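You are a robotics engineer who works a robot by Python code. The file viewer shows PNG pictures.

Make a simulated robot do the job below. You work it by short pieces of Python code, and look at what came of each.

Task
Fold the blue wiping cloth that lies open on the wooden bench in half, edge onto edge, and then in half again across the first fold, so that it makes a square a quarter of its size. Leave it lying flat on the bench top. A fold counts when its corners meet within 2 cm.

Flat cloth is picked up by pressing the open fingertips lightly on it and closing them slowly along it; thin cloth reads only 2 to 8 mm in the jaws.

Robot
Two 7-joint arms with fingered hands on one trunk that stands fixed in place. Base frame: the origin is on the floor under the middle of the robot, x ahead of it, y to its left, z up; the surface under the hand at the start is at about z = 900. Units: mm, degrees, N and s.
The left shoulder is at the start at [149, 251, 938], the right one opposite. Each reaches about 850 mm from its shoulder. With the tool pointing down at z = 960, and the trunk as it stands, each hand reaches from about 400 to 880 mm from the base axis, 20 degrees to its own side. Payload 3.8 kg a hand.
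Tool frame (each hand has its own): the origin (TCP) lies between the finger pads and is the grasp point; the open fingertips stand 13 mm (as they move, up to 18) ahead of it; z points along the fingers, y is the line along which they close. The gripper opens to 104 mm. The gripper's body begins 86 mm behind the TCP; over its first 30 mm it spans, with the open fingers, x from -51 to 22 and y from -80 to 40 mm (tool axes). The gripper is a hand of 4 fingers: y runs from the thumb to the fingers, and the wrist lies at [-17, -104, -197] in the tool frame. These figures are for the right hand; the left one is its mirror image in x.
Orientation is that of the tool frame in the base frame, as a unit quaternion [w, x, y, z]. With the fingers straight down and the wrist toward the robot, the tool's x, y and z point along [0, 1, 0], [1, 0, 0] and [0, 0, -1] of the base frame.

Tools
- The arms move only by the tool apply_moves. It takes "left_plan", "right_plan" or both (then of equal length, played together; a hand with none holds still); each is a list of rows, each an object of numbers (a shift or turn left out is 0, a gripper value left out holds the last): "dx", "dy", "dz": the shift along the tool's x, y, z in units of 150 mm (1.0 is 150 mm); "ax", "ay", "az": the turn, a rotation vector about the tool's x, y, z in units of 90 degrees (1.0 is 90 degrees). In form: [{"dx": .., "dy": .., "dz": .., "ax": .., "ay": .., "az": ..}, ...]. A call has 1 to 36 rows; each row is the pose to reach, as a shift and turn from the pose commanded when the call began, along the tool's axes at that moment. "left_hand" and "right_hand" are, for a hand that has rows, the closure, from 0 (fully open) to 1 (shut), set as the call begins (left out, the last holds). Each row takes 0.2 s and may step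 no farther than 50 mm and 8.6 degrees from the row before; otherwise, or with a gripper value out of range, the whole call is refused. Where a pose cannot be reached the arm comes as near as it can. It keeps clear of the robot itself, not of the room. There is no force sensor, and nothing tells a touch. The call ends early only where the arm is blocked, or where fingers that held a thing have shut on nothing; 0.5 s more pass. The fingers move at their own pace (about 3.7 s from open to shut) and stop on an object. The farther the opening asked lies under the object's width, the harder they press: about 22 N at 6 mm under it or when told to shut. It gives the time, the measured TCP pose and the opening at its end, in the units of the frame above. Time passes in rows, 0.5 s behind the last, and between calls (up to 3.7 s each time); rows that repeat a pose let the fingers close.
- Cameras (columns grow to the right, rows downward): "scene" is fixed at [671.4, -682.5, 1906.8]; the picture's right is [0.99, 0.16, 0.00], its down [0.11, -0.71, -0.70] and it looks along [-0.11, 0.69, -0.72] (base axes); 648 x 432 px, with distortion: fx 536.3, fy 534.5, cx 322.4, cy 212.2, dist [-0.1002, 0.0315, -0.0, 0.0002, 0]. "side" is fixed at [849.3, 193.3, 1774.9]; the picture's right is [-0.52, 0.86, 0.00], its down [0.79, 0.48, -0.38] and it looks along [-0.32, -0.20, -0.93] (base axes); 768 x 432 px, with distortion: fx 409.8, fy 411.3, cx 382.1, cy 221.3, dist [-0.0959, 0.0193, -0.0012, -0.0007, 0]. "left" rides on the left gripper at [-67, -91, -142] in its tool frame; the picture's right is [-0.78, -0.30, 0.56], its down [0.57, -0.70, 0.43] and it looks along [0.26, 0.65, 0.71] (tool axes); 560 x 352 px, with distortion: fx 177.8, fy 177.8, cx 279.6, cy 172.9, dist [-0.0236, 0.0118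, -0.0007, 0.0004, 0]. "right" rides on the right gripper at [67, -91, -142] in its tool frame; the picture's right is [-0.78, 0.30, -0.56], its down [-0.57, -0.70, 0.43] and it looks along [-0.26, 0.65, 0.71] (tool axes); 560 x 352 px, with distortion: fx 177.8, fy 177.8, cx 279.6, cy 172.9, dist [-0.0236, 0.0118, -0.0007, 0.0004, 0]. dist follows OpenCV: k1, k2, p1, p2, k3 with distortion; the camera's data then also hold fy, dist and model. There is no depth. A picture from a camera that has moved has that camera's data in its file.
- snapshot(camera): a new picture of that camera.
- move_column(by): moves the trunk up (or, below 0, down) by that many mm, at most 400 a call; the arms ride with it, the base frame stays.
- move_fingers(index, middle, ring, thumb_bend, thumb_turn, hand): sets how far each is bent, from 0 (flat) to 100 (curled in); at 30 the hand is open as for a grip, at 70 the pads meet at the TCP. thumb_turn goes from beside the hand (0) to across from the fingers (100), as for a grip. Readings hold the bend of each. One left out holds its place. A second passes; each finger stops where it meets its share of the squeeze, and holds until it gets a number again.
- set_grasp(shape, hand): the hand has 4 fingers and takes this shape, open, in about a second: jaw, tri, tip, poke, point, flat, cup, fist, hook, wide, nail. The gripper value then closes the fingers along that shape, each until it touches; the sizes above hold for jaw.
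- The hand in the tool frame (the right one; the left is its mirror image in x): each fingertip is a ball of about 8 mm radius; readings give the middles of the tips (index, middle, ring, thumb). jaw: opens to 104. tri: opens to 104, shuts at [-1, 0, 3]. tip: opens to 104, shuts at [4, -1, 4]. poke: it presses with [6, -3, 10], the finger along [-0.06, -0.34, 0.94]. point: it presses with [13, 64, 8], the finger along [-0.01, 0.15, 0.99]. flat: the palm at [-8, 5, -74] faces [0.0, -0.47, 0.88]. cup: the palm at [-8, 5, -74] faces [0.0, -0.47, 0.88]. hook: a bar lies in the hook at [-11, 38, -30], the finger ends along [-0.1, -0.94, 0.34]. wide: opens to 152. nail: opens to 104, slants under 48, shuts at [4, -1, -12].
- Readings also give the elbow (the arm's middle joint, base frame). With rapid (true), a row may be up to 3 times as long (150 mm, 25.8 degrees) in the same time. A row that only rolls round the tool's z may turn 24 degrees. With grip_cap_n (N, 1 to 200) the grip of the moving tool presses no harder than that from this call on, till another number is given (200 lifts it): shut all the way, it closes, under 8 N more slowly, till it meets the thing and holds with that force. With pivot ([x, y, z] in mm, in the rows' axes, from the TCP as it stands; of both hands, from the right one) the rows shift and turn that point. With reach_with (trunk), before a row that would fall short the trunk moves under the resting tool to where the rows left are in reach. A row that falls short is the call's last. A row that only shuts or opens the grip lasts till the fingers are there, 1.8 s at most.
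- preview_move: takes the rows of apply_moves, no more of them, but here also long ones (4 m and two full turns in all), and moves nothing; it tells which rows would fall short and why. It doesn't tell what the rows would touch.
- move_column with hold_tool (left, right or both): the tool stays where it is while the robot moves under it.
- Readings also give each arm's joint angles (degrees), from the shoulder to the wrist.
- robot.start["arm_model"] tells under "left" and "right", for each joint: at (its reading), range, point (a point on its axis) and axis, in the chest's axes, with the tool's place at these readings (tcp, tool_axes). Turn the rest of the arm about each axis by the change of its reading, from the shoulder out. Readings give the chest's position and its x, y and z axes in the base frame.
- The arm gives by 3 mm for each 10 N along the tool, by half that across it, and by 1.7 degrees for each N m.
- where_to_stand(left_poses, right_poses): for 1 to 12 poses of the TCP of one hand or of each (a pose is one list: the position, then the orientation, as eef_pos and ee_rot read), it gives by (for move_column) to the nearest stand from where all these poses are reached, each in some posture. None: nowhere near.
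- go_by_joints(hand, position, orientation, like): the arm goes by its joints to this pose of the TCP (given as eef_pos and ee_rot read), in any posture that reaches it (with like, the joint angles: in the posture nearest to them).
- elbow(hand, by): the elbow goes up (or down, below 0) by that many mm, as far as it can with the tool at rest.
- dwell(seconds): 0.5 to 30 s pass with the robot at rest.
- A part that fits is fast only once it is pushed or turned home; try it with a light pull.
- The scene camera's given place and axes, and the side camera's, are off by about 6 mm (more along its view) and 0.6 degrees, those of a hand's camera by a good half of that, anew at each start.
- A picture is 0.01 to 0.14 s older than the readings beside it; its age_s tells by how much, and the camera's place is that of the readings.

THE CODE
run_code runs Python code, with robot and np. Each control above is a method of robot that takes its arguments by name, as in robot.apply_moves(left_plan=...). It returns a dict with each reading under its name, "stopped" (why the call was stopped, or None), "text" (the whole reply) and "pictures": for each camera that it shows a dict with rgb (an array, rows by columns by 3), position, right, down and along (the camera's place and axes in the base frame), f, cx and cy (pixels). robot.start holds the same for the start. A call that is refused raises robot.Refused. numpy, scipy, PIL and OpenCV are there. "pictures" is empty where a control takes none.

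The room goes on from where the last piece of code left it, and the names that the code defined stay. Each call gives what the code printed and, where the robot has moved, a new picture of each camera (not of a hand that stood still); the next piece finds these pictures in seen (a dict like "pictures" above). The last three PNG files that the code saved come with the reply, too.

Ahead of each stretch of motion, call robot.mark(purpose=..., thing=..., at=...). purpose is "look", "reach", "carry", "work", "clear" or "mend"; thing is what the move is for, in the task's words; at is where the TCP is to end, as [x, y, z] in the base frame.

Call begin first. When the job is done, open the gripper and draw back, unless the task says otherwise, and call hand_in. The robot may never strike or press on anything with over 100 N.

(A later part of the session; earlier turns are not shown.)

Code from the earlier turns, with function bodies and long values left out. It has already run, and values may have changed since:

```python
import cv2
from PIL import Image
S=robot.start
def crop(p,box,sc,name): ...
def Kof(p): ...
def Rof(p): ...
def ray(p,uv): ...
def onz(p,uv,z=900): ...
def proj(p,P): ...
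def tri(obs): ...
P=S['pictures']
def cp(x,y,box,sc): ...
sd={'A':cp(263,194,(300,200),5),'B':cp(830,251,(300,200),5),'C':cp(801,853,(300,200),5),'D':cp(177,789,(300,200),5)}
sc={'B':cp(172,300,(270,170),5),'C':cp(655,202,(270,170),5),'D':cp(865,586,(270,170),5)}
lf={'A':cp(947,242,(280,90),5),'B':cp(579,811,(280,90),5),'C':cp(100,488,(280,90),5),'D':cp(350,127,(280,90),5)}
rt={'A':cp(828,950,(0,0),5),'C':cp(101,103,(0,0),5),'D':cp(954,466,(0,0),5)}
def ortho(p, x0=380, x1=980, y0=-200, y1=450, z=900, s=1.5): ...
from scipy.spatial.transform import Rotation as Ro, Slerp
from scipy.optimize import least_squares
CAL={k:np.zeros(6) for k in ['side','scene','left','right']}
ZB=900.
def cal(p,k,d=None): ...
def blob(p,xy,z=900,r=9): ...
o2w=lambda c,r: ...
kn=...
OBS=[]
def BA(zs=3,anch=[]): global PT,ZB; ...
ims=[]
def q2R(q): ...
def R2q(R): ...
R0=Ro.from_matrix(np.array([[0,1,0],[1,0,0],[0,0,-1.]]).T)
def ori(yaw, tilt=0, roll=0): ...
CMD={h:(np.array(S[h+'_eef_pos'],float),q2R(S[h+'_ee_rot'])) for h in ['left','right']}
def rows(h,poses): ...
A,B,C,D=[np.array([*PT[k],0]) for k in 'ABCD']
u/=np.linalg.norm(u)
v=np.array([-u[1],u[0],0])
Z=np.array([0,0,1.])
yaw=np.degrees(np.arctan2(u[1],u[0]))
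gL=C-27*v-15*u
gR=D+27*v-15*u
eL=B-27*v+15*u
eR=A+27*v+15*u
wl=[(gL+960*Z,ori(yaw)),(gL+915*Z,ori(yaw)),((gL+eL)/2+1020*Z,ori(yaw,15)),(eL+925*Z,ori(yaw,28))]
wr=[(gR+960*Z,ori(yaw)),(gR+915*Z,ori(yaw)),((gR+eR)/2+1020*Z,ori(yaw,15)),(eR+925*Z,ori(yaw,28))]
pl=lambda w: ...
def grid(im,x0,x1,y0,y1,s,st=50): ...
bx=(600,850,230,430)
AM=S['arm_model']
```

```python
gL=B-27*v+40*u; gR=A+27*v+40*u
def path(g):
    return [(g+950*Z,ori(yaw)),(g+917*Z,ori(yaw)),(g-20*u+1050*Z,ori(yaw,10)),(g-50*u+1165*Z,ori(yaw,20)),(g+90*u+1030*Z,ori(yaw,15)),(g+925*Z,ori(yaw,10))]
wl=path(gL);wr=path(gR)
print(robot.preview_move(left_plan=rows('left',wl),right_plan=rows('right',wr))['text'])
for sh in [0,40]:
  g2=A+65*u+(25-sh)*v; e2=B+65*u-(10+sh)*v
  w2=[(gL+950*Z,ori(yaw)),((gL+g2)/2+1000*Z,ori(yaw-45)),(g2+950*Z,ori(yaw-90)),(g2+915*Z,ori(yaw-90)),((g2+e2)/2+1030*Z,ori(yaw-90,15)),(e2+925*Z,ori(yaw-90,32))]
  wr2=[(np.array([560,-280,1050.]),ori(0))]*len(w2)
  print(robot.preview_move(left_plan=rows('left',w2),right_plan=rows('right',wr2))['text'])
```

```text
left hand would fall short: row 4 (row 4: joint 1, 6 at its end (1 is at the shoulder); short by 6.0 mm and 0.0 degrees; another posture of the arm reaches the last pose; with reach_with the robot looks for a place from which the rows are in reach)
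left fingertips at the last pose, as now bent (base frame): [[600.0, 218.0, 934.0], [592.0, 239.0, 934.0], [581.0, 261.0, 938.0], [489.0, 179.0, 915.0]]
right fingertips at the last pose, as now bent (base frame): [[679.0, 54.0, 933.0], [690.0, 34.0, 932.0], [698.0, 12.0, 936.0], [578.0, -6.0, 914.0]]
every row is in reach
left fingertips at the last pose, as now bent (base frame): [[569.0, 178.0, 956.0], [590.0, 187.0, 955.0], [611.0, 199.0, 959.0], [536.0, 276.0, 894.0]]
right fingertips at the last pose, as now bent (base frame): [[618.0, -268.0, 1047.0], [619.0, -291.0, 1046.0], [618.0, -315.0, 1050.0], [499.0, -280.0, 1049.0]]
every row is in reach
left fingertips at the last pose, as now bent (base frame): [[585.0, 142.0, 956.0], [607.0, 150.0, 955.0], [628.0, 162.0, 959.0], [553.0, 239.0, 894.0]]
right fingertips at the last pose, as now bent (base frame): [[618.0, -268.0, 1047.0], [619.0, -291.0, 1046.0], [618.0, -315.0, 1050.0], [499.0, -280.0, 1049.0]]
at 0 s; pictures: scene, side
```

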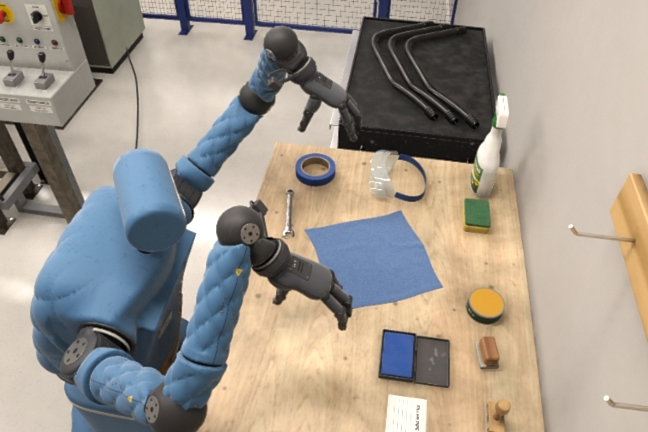

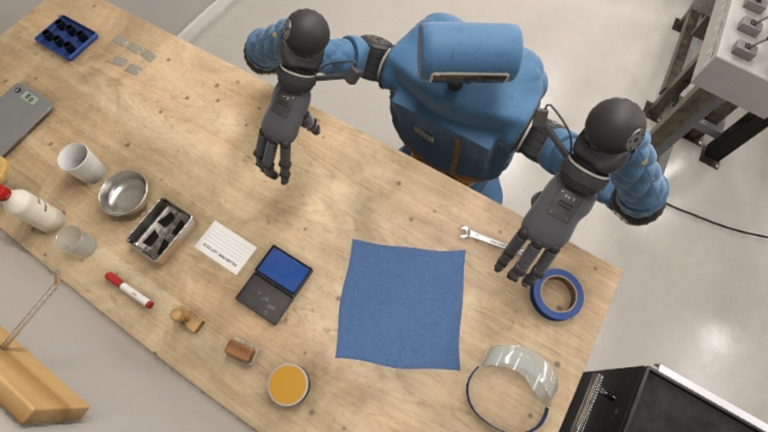

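```python
from scipy.interpolate import CubicSpline, PchipInterpolator
def ease(n): 
    t=np.arange(1,n+1)/n; return .35*t+.65*(3*t*t-2*t**3)
def curve(h,way,n,knots=None,lin=False):
    W=[CMD[h]]+list(way); Pp=np.array([w[0] for w in W],float)
    if knots is None:
        d=[np.linalg.norm(Pp[i+1]-Pp[i])+2*np.degrees((W[i][1].inv()*W[i+1][1]).magnitude())+1e-3 for i in range(len(W)-1)]
        knots=np.r_[0,np.cumsum(d)]
    knots=np.array(knots,float)/knots[-1]
    t=np.clip(np.arange(1,n+1)/n if lin else ease(n),0,1)
    ps=PchipInterpolator(knots,Pp)(t); Rs=Slerp(knots,Ro.concatenate([w[1] for w in W]))(t)
    return [(ps[i],Rs[i]) for i in range(n)]
def show(r,hs=('left','right')):
    print('stopped',r['stopped'],'t',r['clock'],'chest',r['chest position'])
    for h in hs:
        R=q2R(r[h+'_ee_rot']); p=np.array(r[h+'_eef_pos'])
        print(h,p,'err',p-CMD[h][0],'rot err',np.degrees((CMD[h][1].inv()*R).as_rotvec()),'w',r[h+'_grip_width'],'bend',r[h+'_bend'])
        print('  tips',np.array(r[h+'_fingertips']).tolist(),'z',(R.apply(r[h+'_fingertips'])+p)[:,2],'\n  joints',r[h+'_joint angles'],'elbow',r[h+'_elbow'])
def go(left=None,right=None,**kw):
    global LAST
    a={}
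    if left is not None: a['left_plan']=rows('left',left)
    if right is not None: a['right_plan']=rows('right',right)
    r=robot.apply_moves(**a,**kw); LAST=r
    for h,w in (('left',left),('right',right)):
        if w is not None: CMD[h]=(np.array(w[-1][0],float),w[-1][1])
    show(r,[h for h,w in (('left',left),('right',right)) if w is not None])
    if r['stopped']: print(r['text'])
    return r
wl=curve('left',[(gL+948*Z,ori(yaw))],11); wr=curve('right',[(gR-np.array([12,38,0])+1000*Z,ori(yaw-5)),(gR+948*Z,ori(yaw))],11)
robot.mark(purpose='reach',thing='near corners of the blue wiping cloth',at=list(map(float,gL+917*Z)))
r=go(wl,wr,left_hand=.52,right_hand=.52); print(r['text'])
```

```text
stopped None t 3.4 chest [136.0, 0.2, 943.0]
left [540.9 203.5 951. ] err [-1.6  0.   3. ] rot err [0.1 0.1 0.1] w 49.0 bend [51.0, 51.0, 50.0, 52.0, 100.0]
  tips [[-10.0, 31.9, 3.8], [10.7, 32.8, 3.6], [31.4, 32.4, -0.5], [-0.1, -33.2, 2.6]] z [947.1 947.4 951.5 948.4] 
  joints [145.6, 44.3, -88.3, 119.8, 87.7, -105.9, 95.2] elbow [353.8, 453.3, 1084.1]
right [633.1  18.5 949.1] err [ 0.8 -0.   1.1] rot err [ 0.  0. -0.] w 49.3 bend [51.0, 51.0, 51.0, 53.0, 100.0]
  tips [[10.3, 33.2, 3.9], [-11.0, 33.3, 4.2], [-31.6, 33.6, 0.9], [0.4, -32.7, 3.0]] z [945.2 944.9 948.2 946.1] 
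  joints [129.0, 15.3, -76.7, 87.2, 79.3, -84.2, 48.7] elbow [451.0, -305.9, 1044.7]
clock: 3.4
left_eef_pos: [540.9, 203.5, 951.0]
left_ee_rot: [-0.001, 0.538, 0.843, 0.0]
left_grip_width: 49.0
left_shape: jaw
left_bend: [51.0, 51.0, 50.0, 52.0, 100.0]
left_fingertips: [[-10.0, 31.9, 3.8], [10.7, 32.8, 3.6], [31.4, 32.4, -0.5], [-0.1, -33.2, 2.6]]
left_joint angles: [145.6, 44.3, -88.3, 119.8, 87.7, -105.9, 95.2]
left_elbow: [353.8, 453.3, 1084.1]
right_eef_pos: [633.1, 18.5, 949.1]
right_ee_rot: [0.0, 0.537, 0.844, 0.0]
right_grip_width: 49.3
right_shape: jaw
right_bend: [51.0, 51.0, 51.0, 53.0, 100.0]
right_fingertips: [[10.3, 33.2, 3.9], [-11.0, 33.3, 4.2], [-31.6, 33.6, 0.9], [0.4, -32.7, 3.0]]
right_joint angles: [129.0, 15.3, -76.7, 87.2, 79.3, -84.2, 48.7]
right_elbow: [451.0, -305.9, 1044.7]
left joints allow a turn about the tool's z of: [210.0, -110.0]
right joints allow a turn about the tool's z of: [100.0, -100.0]
trunk travel left (down, up): [-95.0, 661.0]
chest position: [136.0, 0.2, 943.0]
chest axes: [[0.9359, -0.0002, -0.3522], [0.0, 1.0, -0.0006], [0.3522, 0.0006, 0.9359]]
at 3 s; pictures: scene, right, left, side
```

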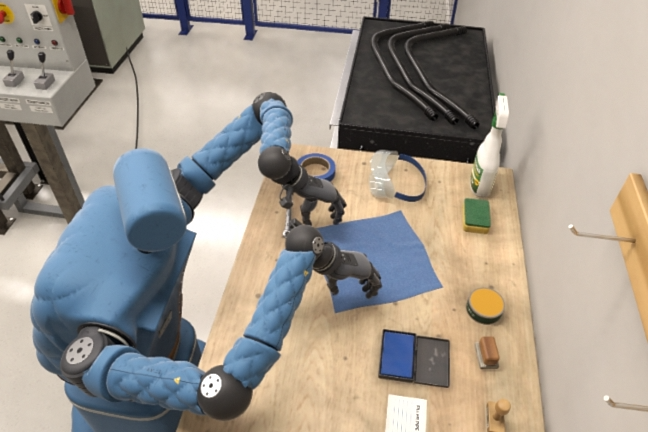

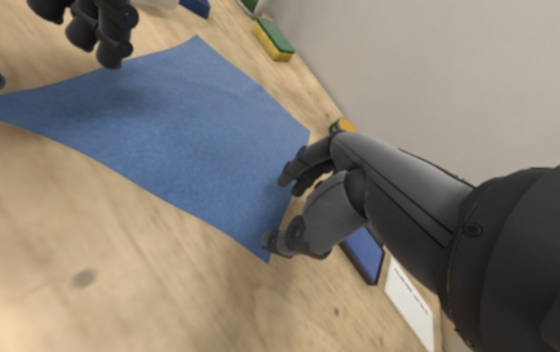

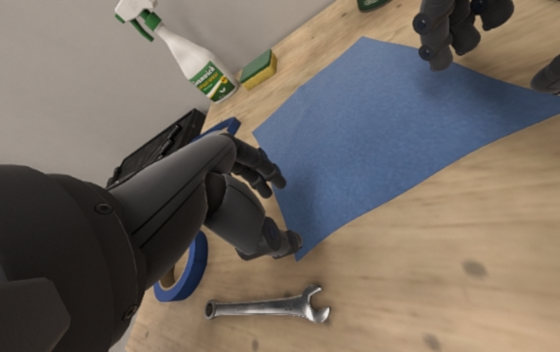

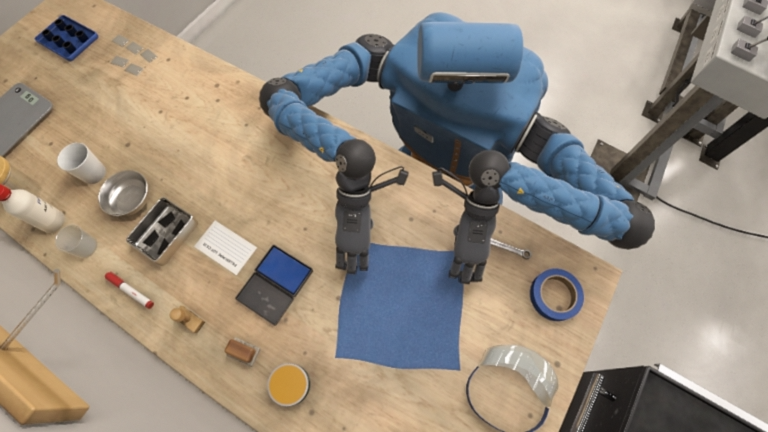

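```python
H1={k:dict(p) for k,p in seen.items()}
for k in ['left','right']: print(k,H1[k]['position'],r['pictures'][k]['position'] if k in r['pictures'] else None)
sn=robot.snapshot(camera='left'); print(sn['text'])
ims=[];lab=[]
for k,ns in [('left',['B','C','D','k1','k3']),('right',['A','C','D','k1','k4'])]:
    row=[]
    for n in ns:
        x,y=PT[n]; im=ortho(cal(H1[k],k),x-25,x+25,y-25,y+25,ZB+(1.5 if n in 'ABCD' else 0),6).copy()
        cv2.drawMarker(im,(150,150),(255,0,0),cv2.MARKER_CROSS,9,1); row.append(cv2.resize(im,(300,300)))
    ims.append(np.hstack(row))
Image.fromarray(np.vstack(ims)).save('a.png')
```

```text
left [ 486.9  105.  1092.6] None
right [ 522.    39.7 1091.7] None
taken
at 3 s; pictures: a.png
```

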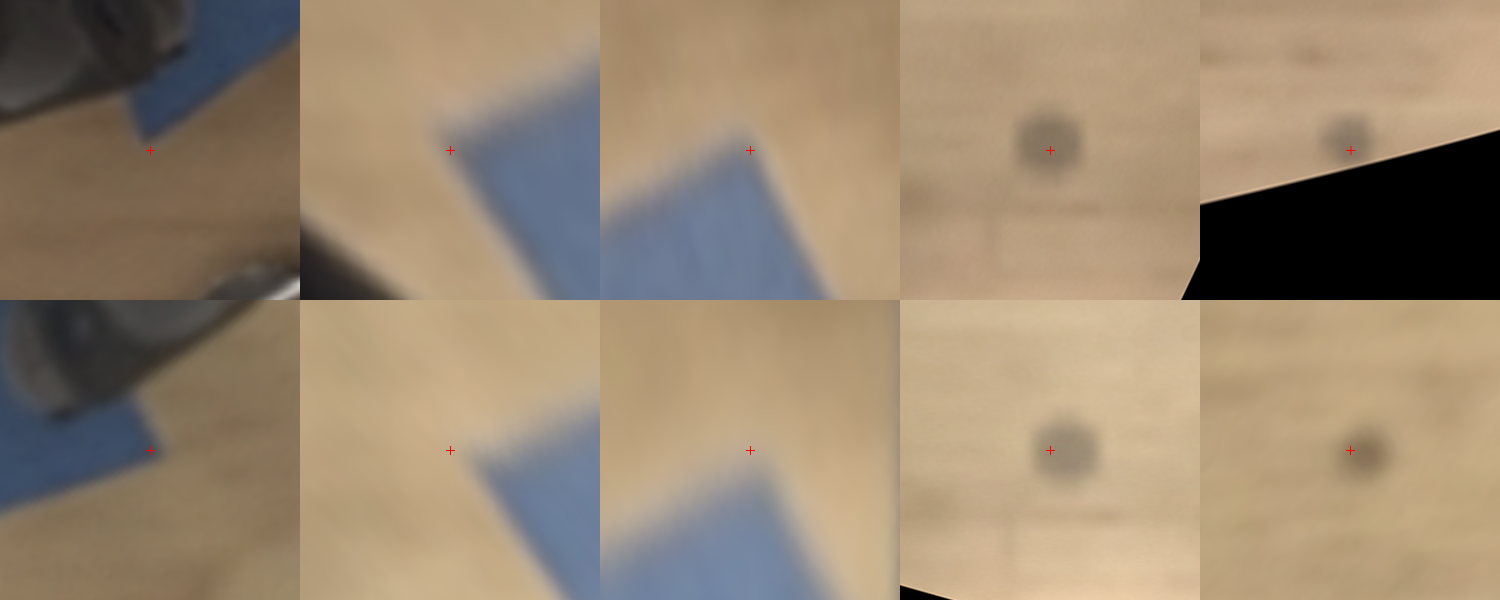

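```python
pk={'left':{'B':(146,147),'C':(133,132),'D':(145,120),'k1':(149,145),'k3':(146,140)},'right':{'A':(168,158),'C':(164,162),'D':(163,146),'k1':(165,152),'k4':(164,153)}}
for k,d in pk.items():
    for n,(c,rr) in d.items():
        X=[PT[n][0]-(rr-150)/6,PT[n][1]-(c-150)/6,ZB+(1.5 if n in 'ABCD' else 0)]
        OBS.append((n,k,H1[k],proj(cal(H1[k],k),X)[0]))
BA(10)
for k in ['left','right']:
    off=q2R(S[k+'_ee_rot']).inv().apply(P[k]['position']-S[k+'_eef_pos']); print(k,off,H1[k]['position']-CMD[k][1].apply(off)-CMD[k][0])
```

```text
side [1.36, -0.55, -5.1, -0.14, -0.39, 0.72]
scene [3.94, -0.09, 1.44, 0.07, -0.56, 0.73]
left [2.42, -3.98, -1.92, 0.14, 0.41, 0.24]
right [-4.25, -3.94, 2.03, 0.1, 0.21, 0.11]
z 900.853043918915 [2.4 1.1 1.1] rms 0.2763793568477428
{'A': array([610.2, -21.9]), 'B': array([496.9, 210. ]), 'C': array([734.4, 322.7]), 'D': array([846.9,  90.5]), 'c1': array([ 818.8, -193.6]), 'c2': array([ 742.5, -194.4]), 'k1': array([498. ,  67.5]), 'k2': array([432.4,  -5.5]), 'k3': array([451.7, 103.8]), 'k4': array([ 648. , -127.1]), 'k5': array([959.6, 109.9]), 'k6': array([872.7,  31.9]), 'k7': array([415.3, 259.5])}
left [ -66.3  -91.1 -142.5] [-1.1  0.2  2.1]
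right [  68.2  -91.3 -142.6] [ 1.2 -2.   1.1]
at 3 s; pictures: none, as the robot has not moved
```

```python
A,B,C,D=[np.array([*PT[k],0]) for k in 'ABCD']
gL=B-27*v+40*u; gR=A+27*v+40*u
r=go(curve('left',[(gL+913*Z,ori(yaw))],5),curve('right',[(gR+913*Z,ori(yaw))],5))
```

```text
stopped None t 4.8 chest [136.1, 0.2, 943.0]
left [542.6 203.2 914.9] err [-1.9  0.7  1.9] rot err [0.2 0.1 0.1] w 49.0 bend [51.0, 51.0, 50.0, 52.0, 100.0]
  tips [[-10.0, 31.9, 3.8], [10.7, 32.8, 3.6], [31.4, 32.4, -0.5], [-0.1, -33.2, 2.6]] z [911.  911.2 915.3 912.4] 
  joints [142.0, 45.2, -89.9, 123.6, 84.2, -103.9, 98.3] elbow [357.9, 458.0, 1069.9]
right [633.9  19.4 914.2] err [-1.1 -0.   1.2] rot err [ 0.  0. -0.] w 49.8 bend [51.0, 51.0, 51.0, 53.0, 100.0]
  tips [[10.3, 33.2, 3.9], [-11.0, 33.3, 4.2], [-31.6, 33.6, 0.9], [0.4, -32.7, 3.0]] z [910.3 910.  913.3 911.2] 
  joints [125.5, 16.4, -78.2, 90.9, 76.0, -82.1, 51.1] elbow [453.2, -314.1, 1027.6]
at 5 s; pictures: scene, right, left, side
```

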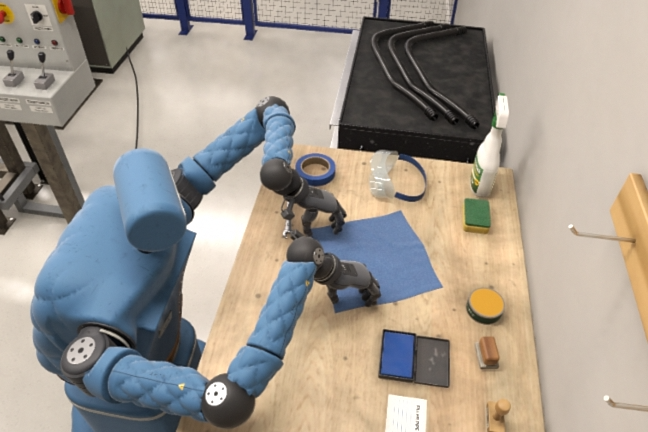

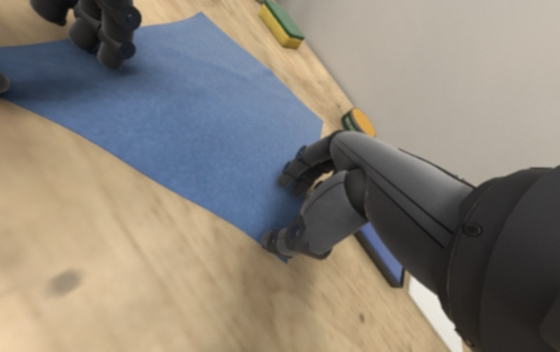

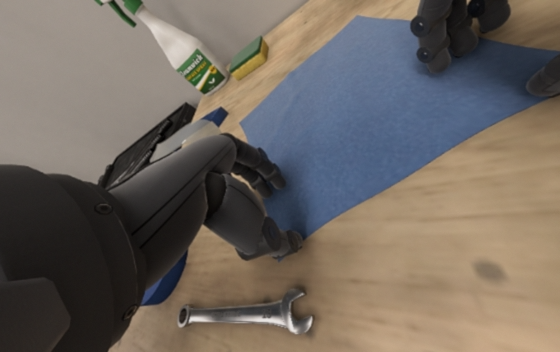

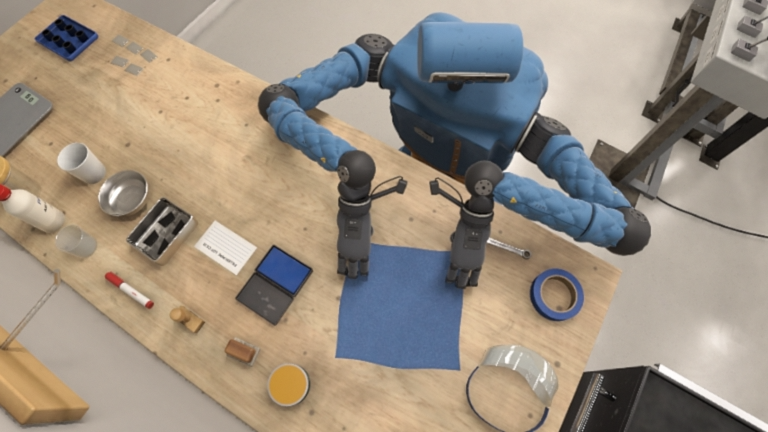

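```python
r=go(curve('left',[(gL+908.5*Z,ori(yaw))],2),curve('right',[(gR+909*Z,ori(yaw))],2))
def hc(name='a.png',hs=('left','right')):
    ims=[]
    for h in hs:
        p=robot.snapshot(camera=h)['pictures'][h]
        box=(205,125,375,295) if h=='left' else (190,125,360,295)
        im=(255*(np.array(Image.fromarray(p['rgb']).crop(box).resize((765,765),Image.BICUBIC))/255.)**.7).astype('u1'); ims.append(im)
    Image.fromarray(np.hstack(ims)).save(name)
hc()
```

```text
stopped None t 5.5 chest [134.7, 0.8, 944.4]
left [542.1 201.7 913.4] err [-2.4 -0.8  4.9] rot err [0.  0.  0.1] w 49.1 bend [51.0, 51.0, 50.0, 52.0, 100.0]
  tips [[-10.0, 31.9, 3.8], [10.7, 32.8, 3.6], [31.4, 32.4, -0.5], [-0.1, -33.2, 2.6]] z [909.6 909.8 913.9 910.8] 
  joints [141.6, 45.3, -90.1, 123.9, 83.6, -103.7, 98.6] elbow [361.9, 457.8, 1070.1]
right [633.5  18.9 912.9] err [-1.5 -0.5  3.9] rot err [-0.2 -0.  -0. ] w 49.8 bend [51.0, 51.0, 51.0, 52.0, 100.0]
  tips [[10.3, 33.2, 3.9], [-11.0, 33.3, 4.2], [-31.6, 33.6, 0.9], [0.4, -32.7, 3.0]] z [909.1 908.8 912.1 909.8] 
  joints [125.3, 16.4, -78.2, 91.0, 75.9, -82.0, 51.1] elbow [453.2, -314.1, 1027.6]
at 5 s; pictures: scene, side, a.png
```

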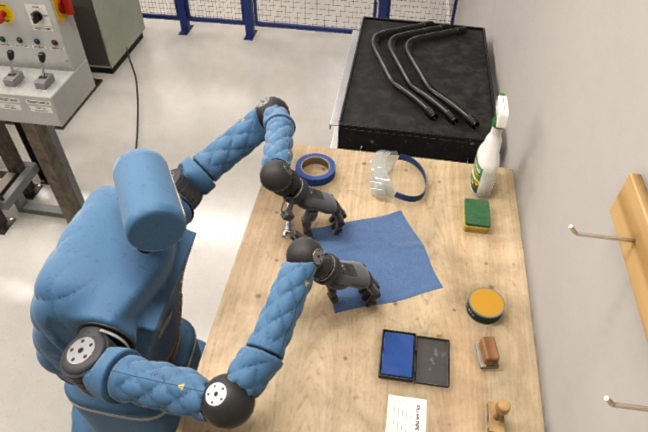

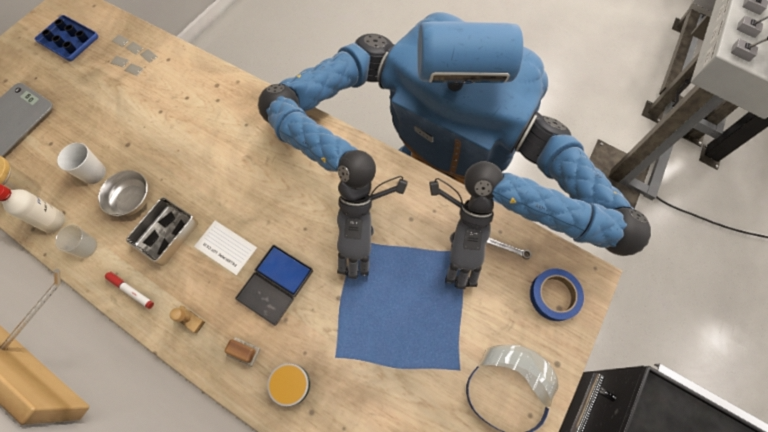

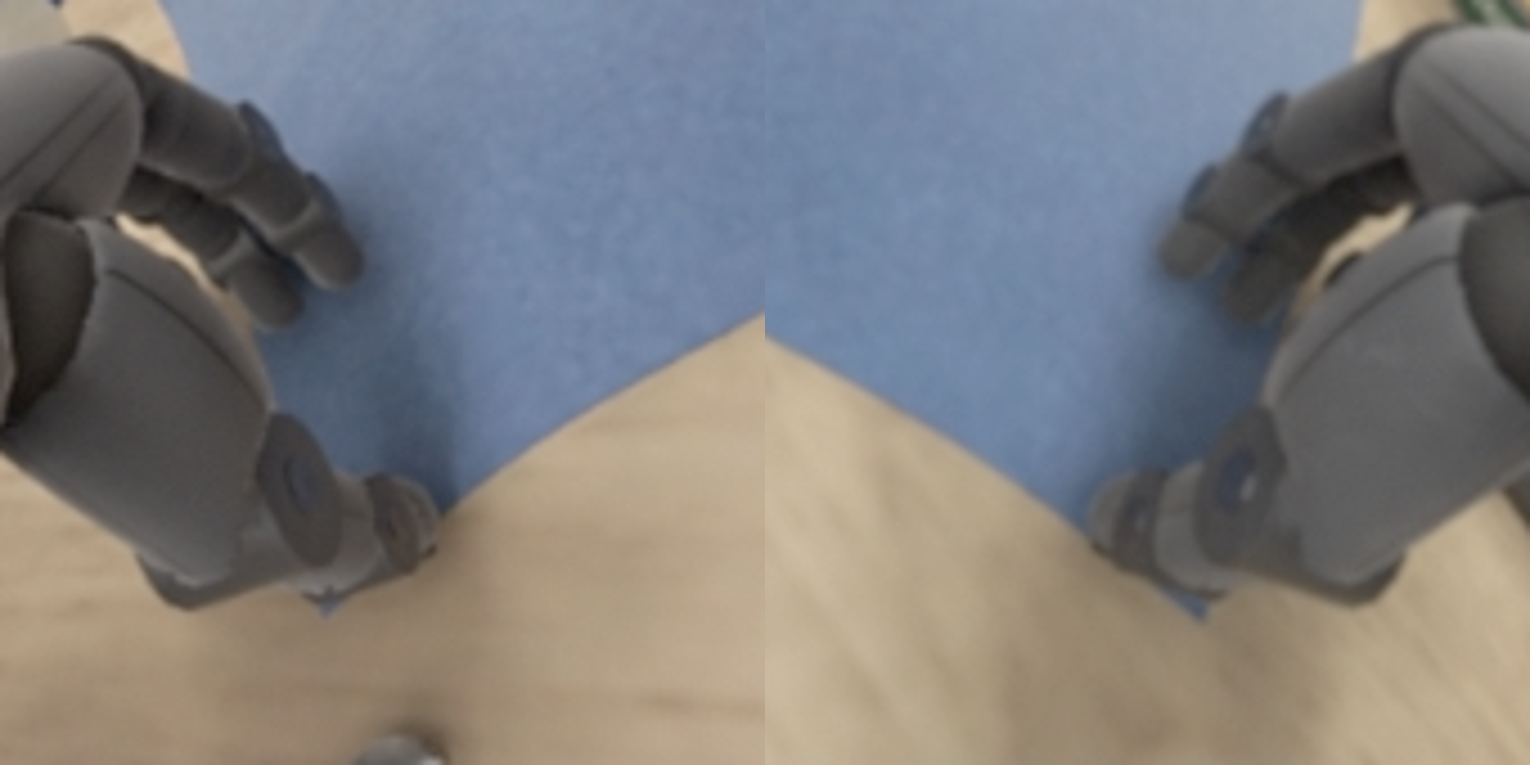

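```python
r=go([CMD['left']]*2,[CMD['right']]*2,left_hand=1,right_hand=1)
hc()
```

```text
stopped None t 8.2 chest [134.7, 0.6, 944.2]
left [544.  201.8 914.5] err [-0.5 -0.7  6. ] rot err [-0.1 -0.1  0.1] w 0.0 bend [69.0, 71.0, 72.0, 70.0, 100.0]
  tips [[-7.5, 3.6, 5.2], [10.8, 4.3, 3.2], [29.4, 1.0, 0.8], [0.8, -8.8, 4.3]] z [909.3 911.3 913.7 910.2] 
  joints [141.6, 45.3, -90.0, 123.7, 83.6, -103.6, 98.5] elbow [361.9, 457.8, 1070.1]
right [634.4  19.3 914. ] err [-0.6 -0.1  5. ] rot err [-0.2  0.1 -0. ] w 0.0 bend [70.0, 71.0, 72.0, 70.0, 100.0]
  tips [[6.7, 1.7, 4.7], [-10.9, 3.8, 4.7], [-28.6, 0.6, 0.3], [0.0, -11.2, 3.7]] z [909.3 909.3 913.6 910.3] 
  joints [125.4, 16.4, -78.1, 90.9, 75.9, -82.0, 51.1] elbow [453.2, -314.1, 1027.6]
at 8 s; pictures: scene, right, left, side, a.png
```

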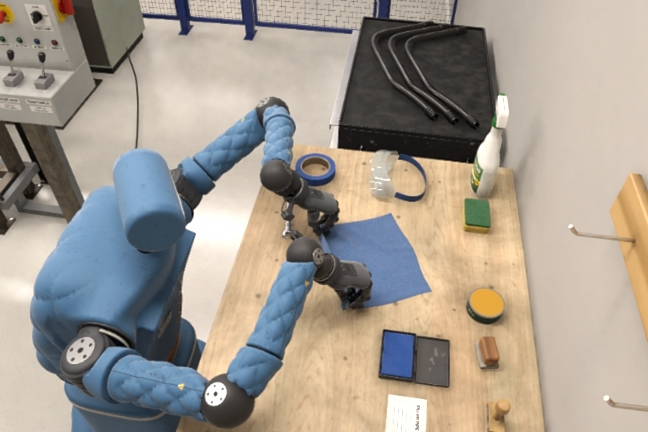

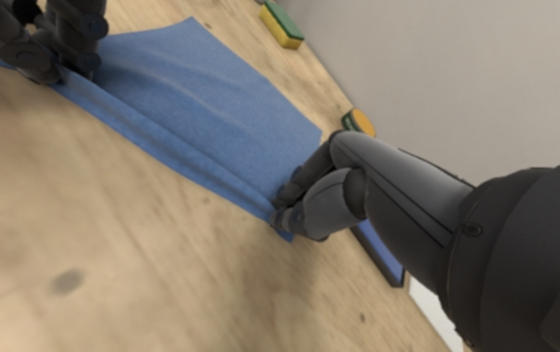

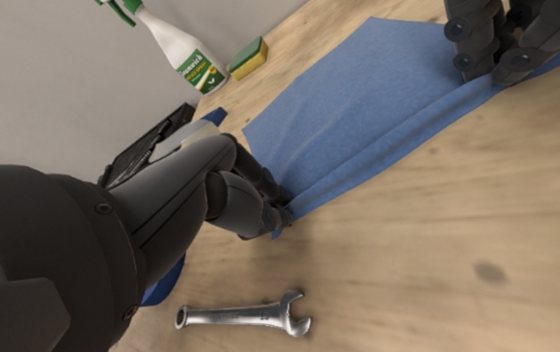

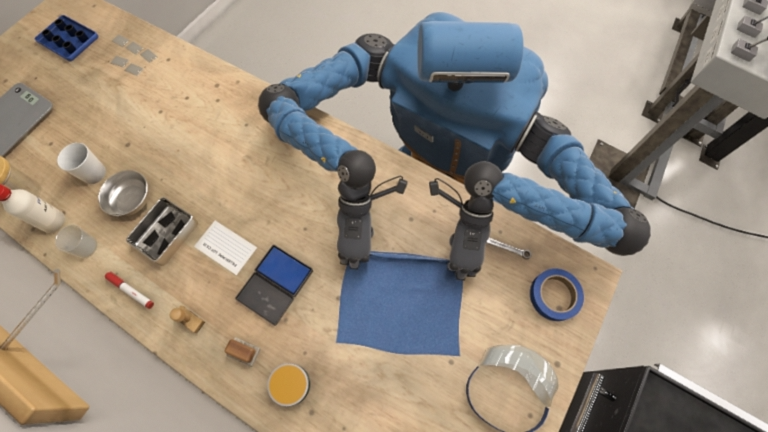

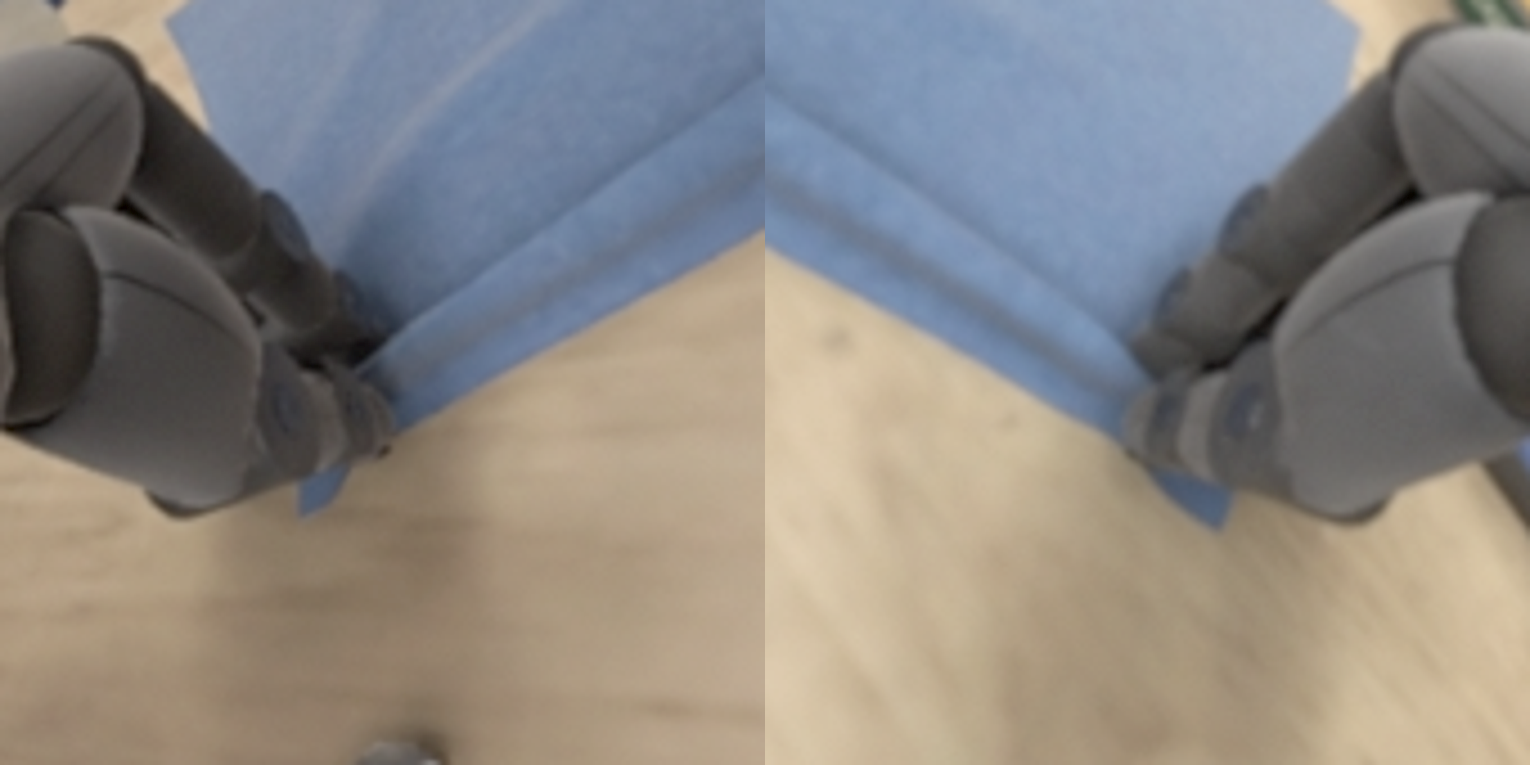

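```python
robot.mark(purpose='work',thing='blue wiping cloth, first fold',at=list(map(float,gL+1120*Z)))
def both(way,n,**kw):
    ck={k:kw.pop(k) for k in ['knots','lin'] if k in kw}
    return go(curve('left',[(gL+a*u+b*v+z*Z,ori(yaw,t)) for a,b,z,t in way],n,**ck),curve('right',[(gR+a*u+b*v+z*Z,ori(yaw,t)) for a,b,z,t in way],n,**ck),**kw)
r=both([(0,0,935,0),(0,-8,1000,4)],8)
hc()
```

```text
stopped None t 10.2 chest [136.3, 1.4, 943.4]
left [ 547.7  197.2 1002.7] err [-0.2  2.   2.7] rot err [-0.   0.1  0. ] w 0.0 bend [68.0, 71.0, 72.0, 70.0, 100.0]
  tips [[-7.5, 3.6, 5.2], [10.8, 4.3, 3.2], [29.4, 1.0, 0.8], [0.8, -8.8, 4.3]] z [ 997.8  999.8 1002.   997.8] 
  joints [149.5, 40.5, -85.9, 113.8, 87.5, -109.4, 91.8] elbow [354.1, 438.0, 1108.5]
right [ 636.6   12.1 1000.5] err [-1.8 -0.1  0.5] rot err [ 0.2 -0.2 -0.1] w 0.0 bend [70.0, 71.0, 72.0, 70.0, 100.0]
  tips [[7.0, 3.5, 4.1], [-10.9, 3.8, 4.7], [-28.6, 0.6, 0.3], [0.5, -10.9, 4.4]] z [ 996.6  996.1 1000.3  995.4] 
  joints [131.9, 15.1, -72.6, 84.3, 79.0, -86.2, 45.8] elbow [441.9, -309.2, 1063.9]
at 10 s; pictures: scene, right, left, side, a.png
```

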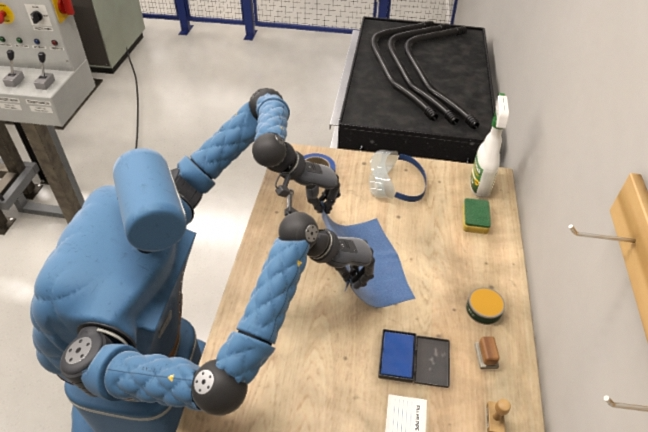

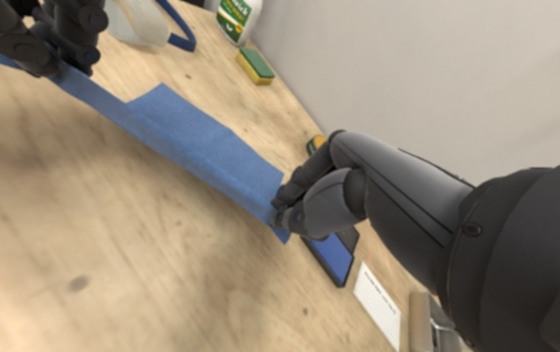

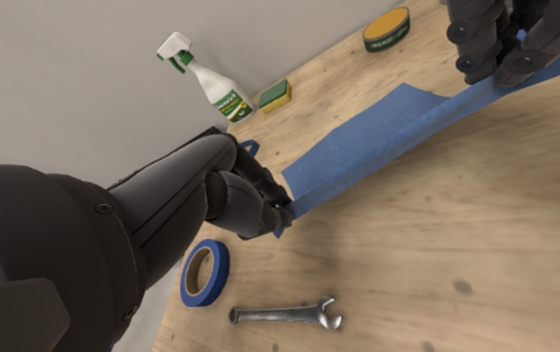

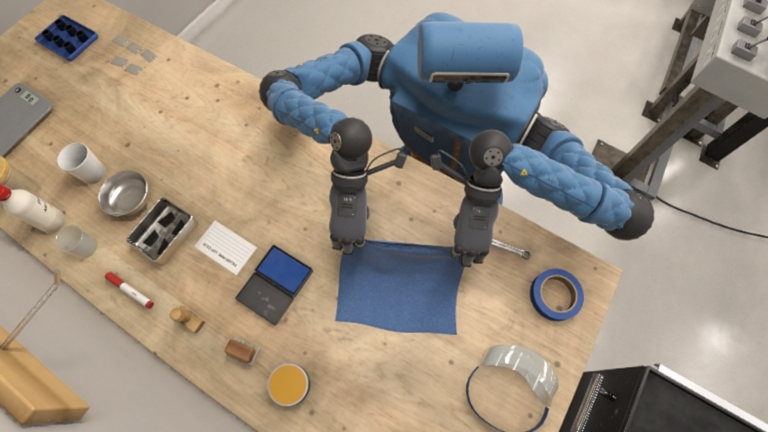

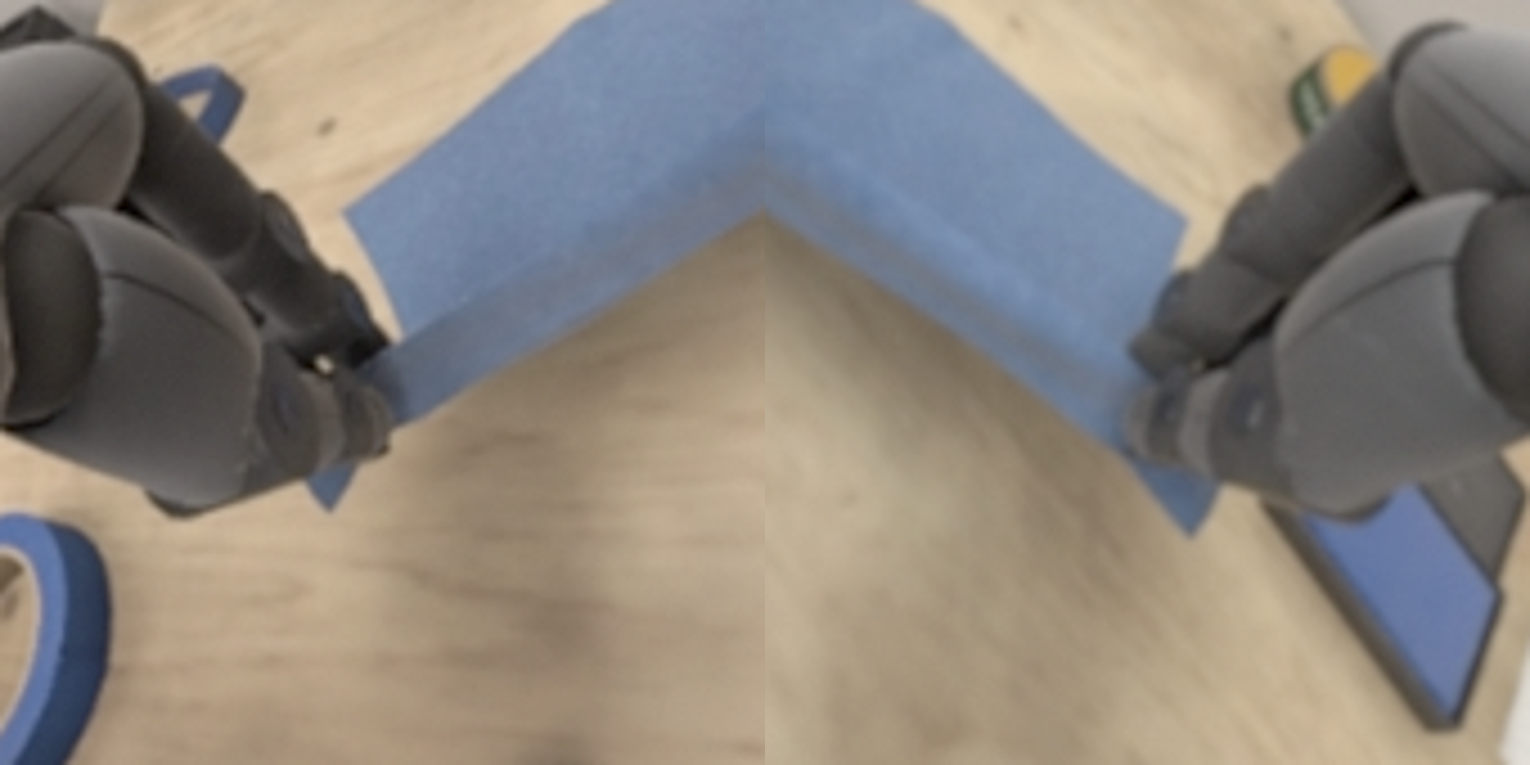

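```python
def pv(way):
    return robot.preview_move(left_plan=rows('left',[(gL+a*u+b*v+z*Z,ori(yaw,t)) for a,b,z,t in way]),right_plan=rows('right',[(gR+a*u+b*v+z*Z,ori(yaw,t)) for a,b,z,t in way]))['text']
tx=pv([(-35,-15,1125,12),(0,-15,1100,10),(130,-15,1000,10),(20,-15,925,0)]); print(tx)
if tx.startswith('every'):
    r=both([(-35,-15,1125,12)],9)
    crop(robot.snapshot(camera='scene')['pictures']['scene'],(250,130,450,340),5,'a.png')
```

```text
every row is in reach
left fingertips at the last pose, as now bent (base frame): [[575.0, 193.0, 922.0], [568.0, 210.0, 923.0], [557.0, 225.0, 926.0], [560.0, 195.0, 923.0]]
right fingertips at the last pose, as now bent (base frame): [[658.0, 22.0, 922.0], [665.0, 6.0, 921.0], [670.0, -12.0, 926.0], [648.0, 10.0, 922.0]]
stopped None t 12.8 chest [136.3, 0.7, 943.3]
left [ 518.4  173.2 1126.7] err [-0.8 -0.9  1.7] rot err [-0.   0.2  0.1] w 0.0 bend [68.0, 71.0, 72.0, 70.0, 100.0]
  tips [[-7.1, 5.2, 5.2], [10.8, 4.3, 3.2], [29.4, 1.0, 0.8], [0.8, -8.8, 4.3]] z [1122.7 1124.5 1126.2 1120.7] 
  joints [164.2, 31.3, -84.4, 100.0, 90.8, -115.6, 84.4] elbow [319.1, 389.9, 1174.9]
right [ 607.4   -9.3 1126.1] err [-2.2 -0.3  1.1] rot err [-0.1  0.1  0.1] w 0.0 bend [70.0, 71.0, 72.0, 70.0, 100.0]
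  tips [[7.0, 3.5, 4.1], [-10.9, 3.8, 4.7], [-28.6, 0.6, 0.3], [0.5, -10.9, 4.4]] z [1122.8 1122.3 1125.9 1119.5] 
  joints [143.2, 16.2, -66.6, 79.0, 82.6, -90.0, 42.1] elbow [409.7, -313.9, 1119.0]
at 13 s; pictures: scene, right, left, side, a.png
```

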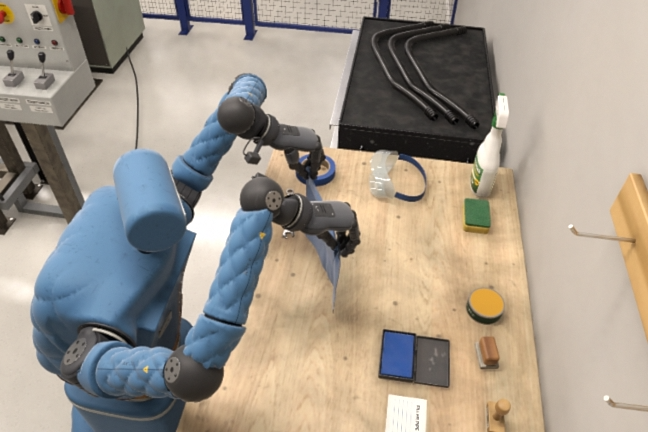

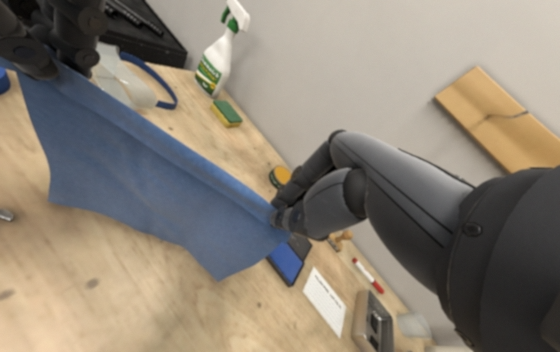

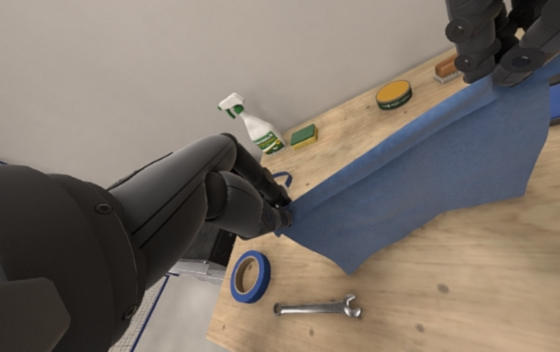

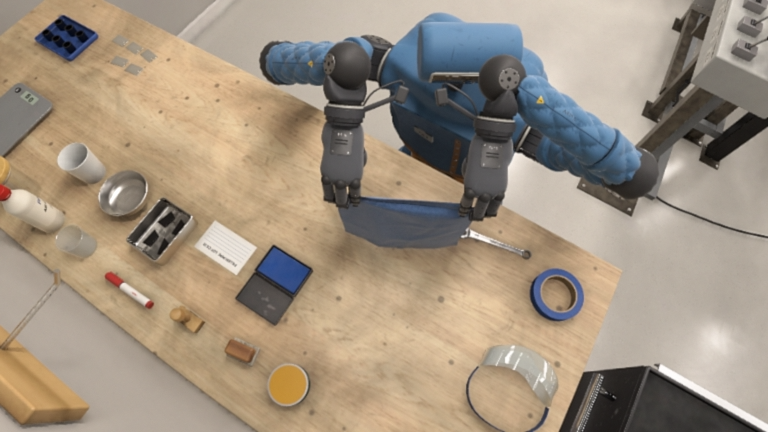

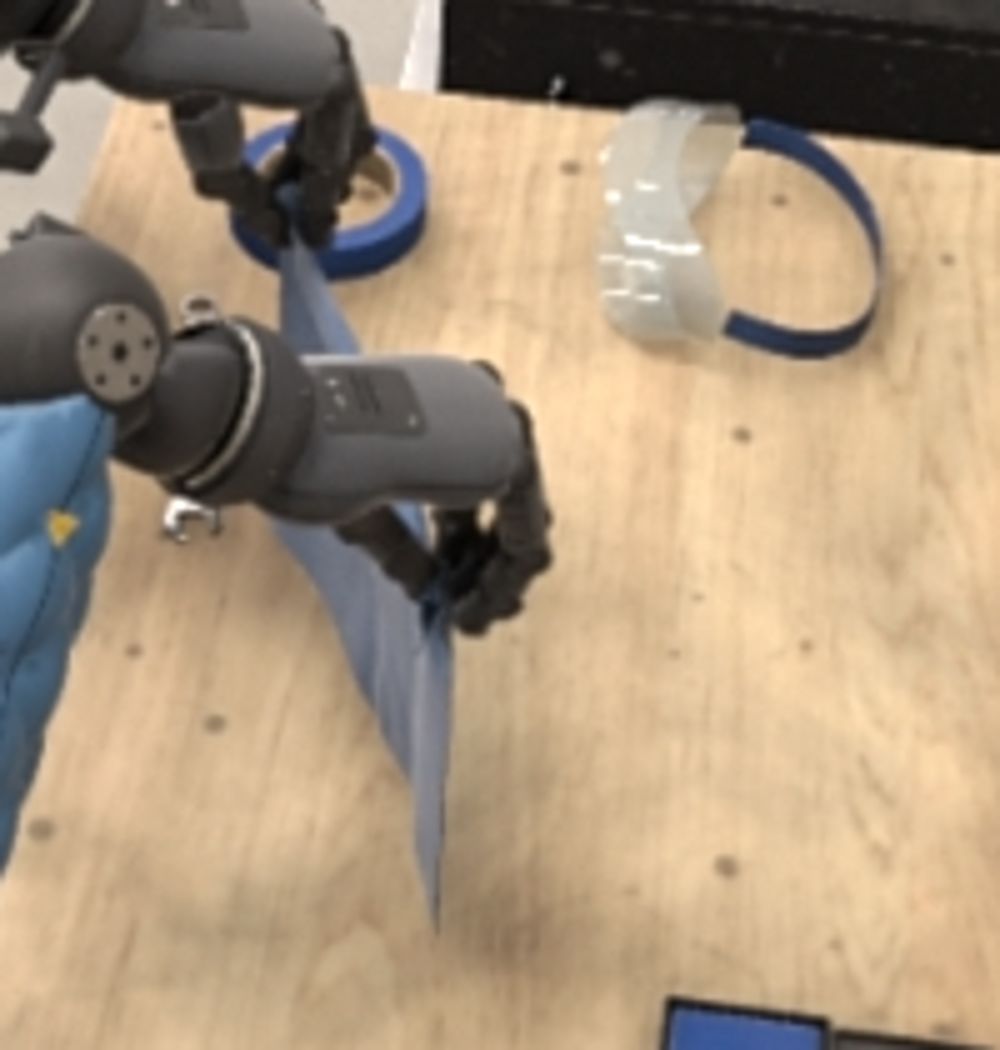

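```python
def snaps(ks=('side','scene','left','right')): return {k:cal(robot.snapshot(camera=k)['pictures'][k],k) for k in ks}
Q=snaps()
uvz=lambda X:np.array([(X-A)@u,(X-A)@v,X[2]])
for n,o in {'C':[('left',(349,274)),('right',(50,203))],'D':[('left',(524,196)),('right',(219,281)),('scene',cp(437,935,(250,130),5))],'mid':[('left',(442,213)),('right',(143,233))]}.items():
    X,e=tri([(Q[k],uv) for k,uv in o]); print(n,X,uvz(X),np.array(e))
print(uvz(CMD['left'][0]),uvz(CMD['right'][0]))
crop(Q['left'],(250,40,560,300),4,'a.png');crop(Q['right'],(0,40,310,300),4,'b.png');crop(Q['side'],(300,160,520,280),5,'c.png')
```

```text
C [503.3 184.8 916.8] [ -9.4 232.6 916.8] [1.5 1.5]
D [613.2 -41.3 912.2] [ -5.5 -18.8 912.2] [4.1 1.7 5.4]
mid [ 516.8   49.4 1085.1] [ -54.4  104.1 1085.1] [0.8 0.8]
[   0.4  216.1 1125. ] [   5.   12. 1125.]
at 14 s; pictures: a.png, b.png, c.png
```

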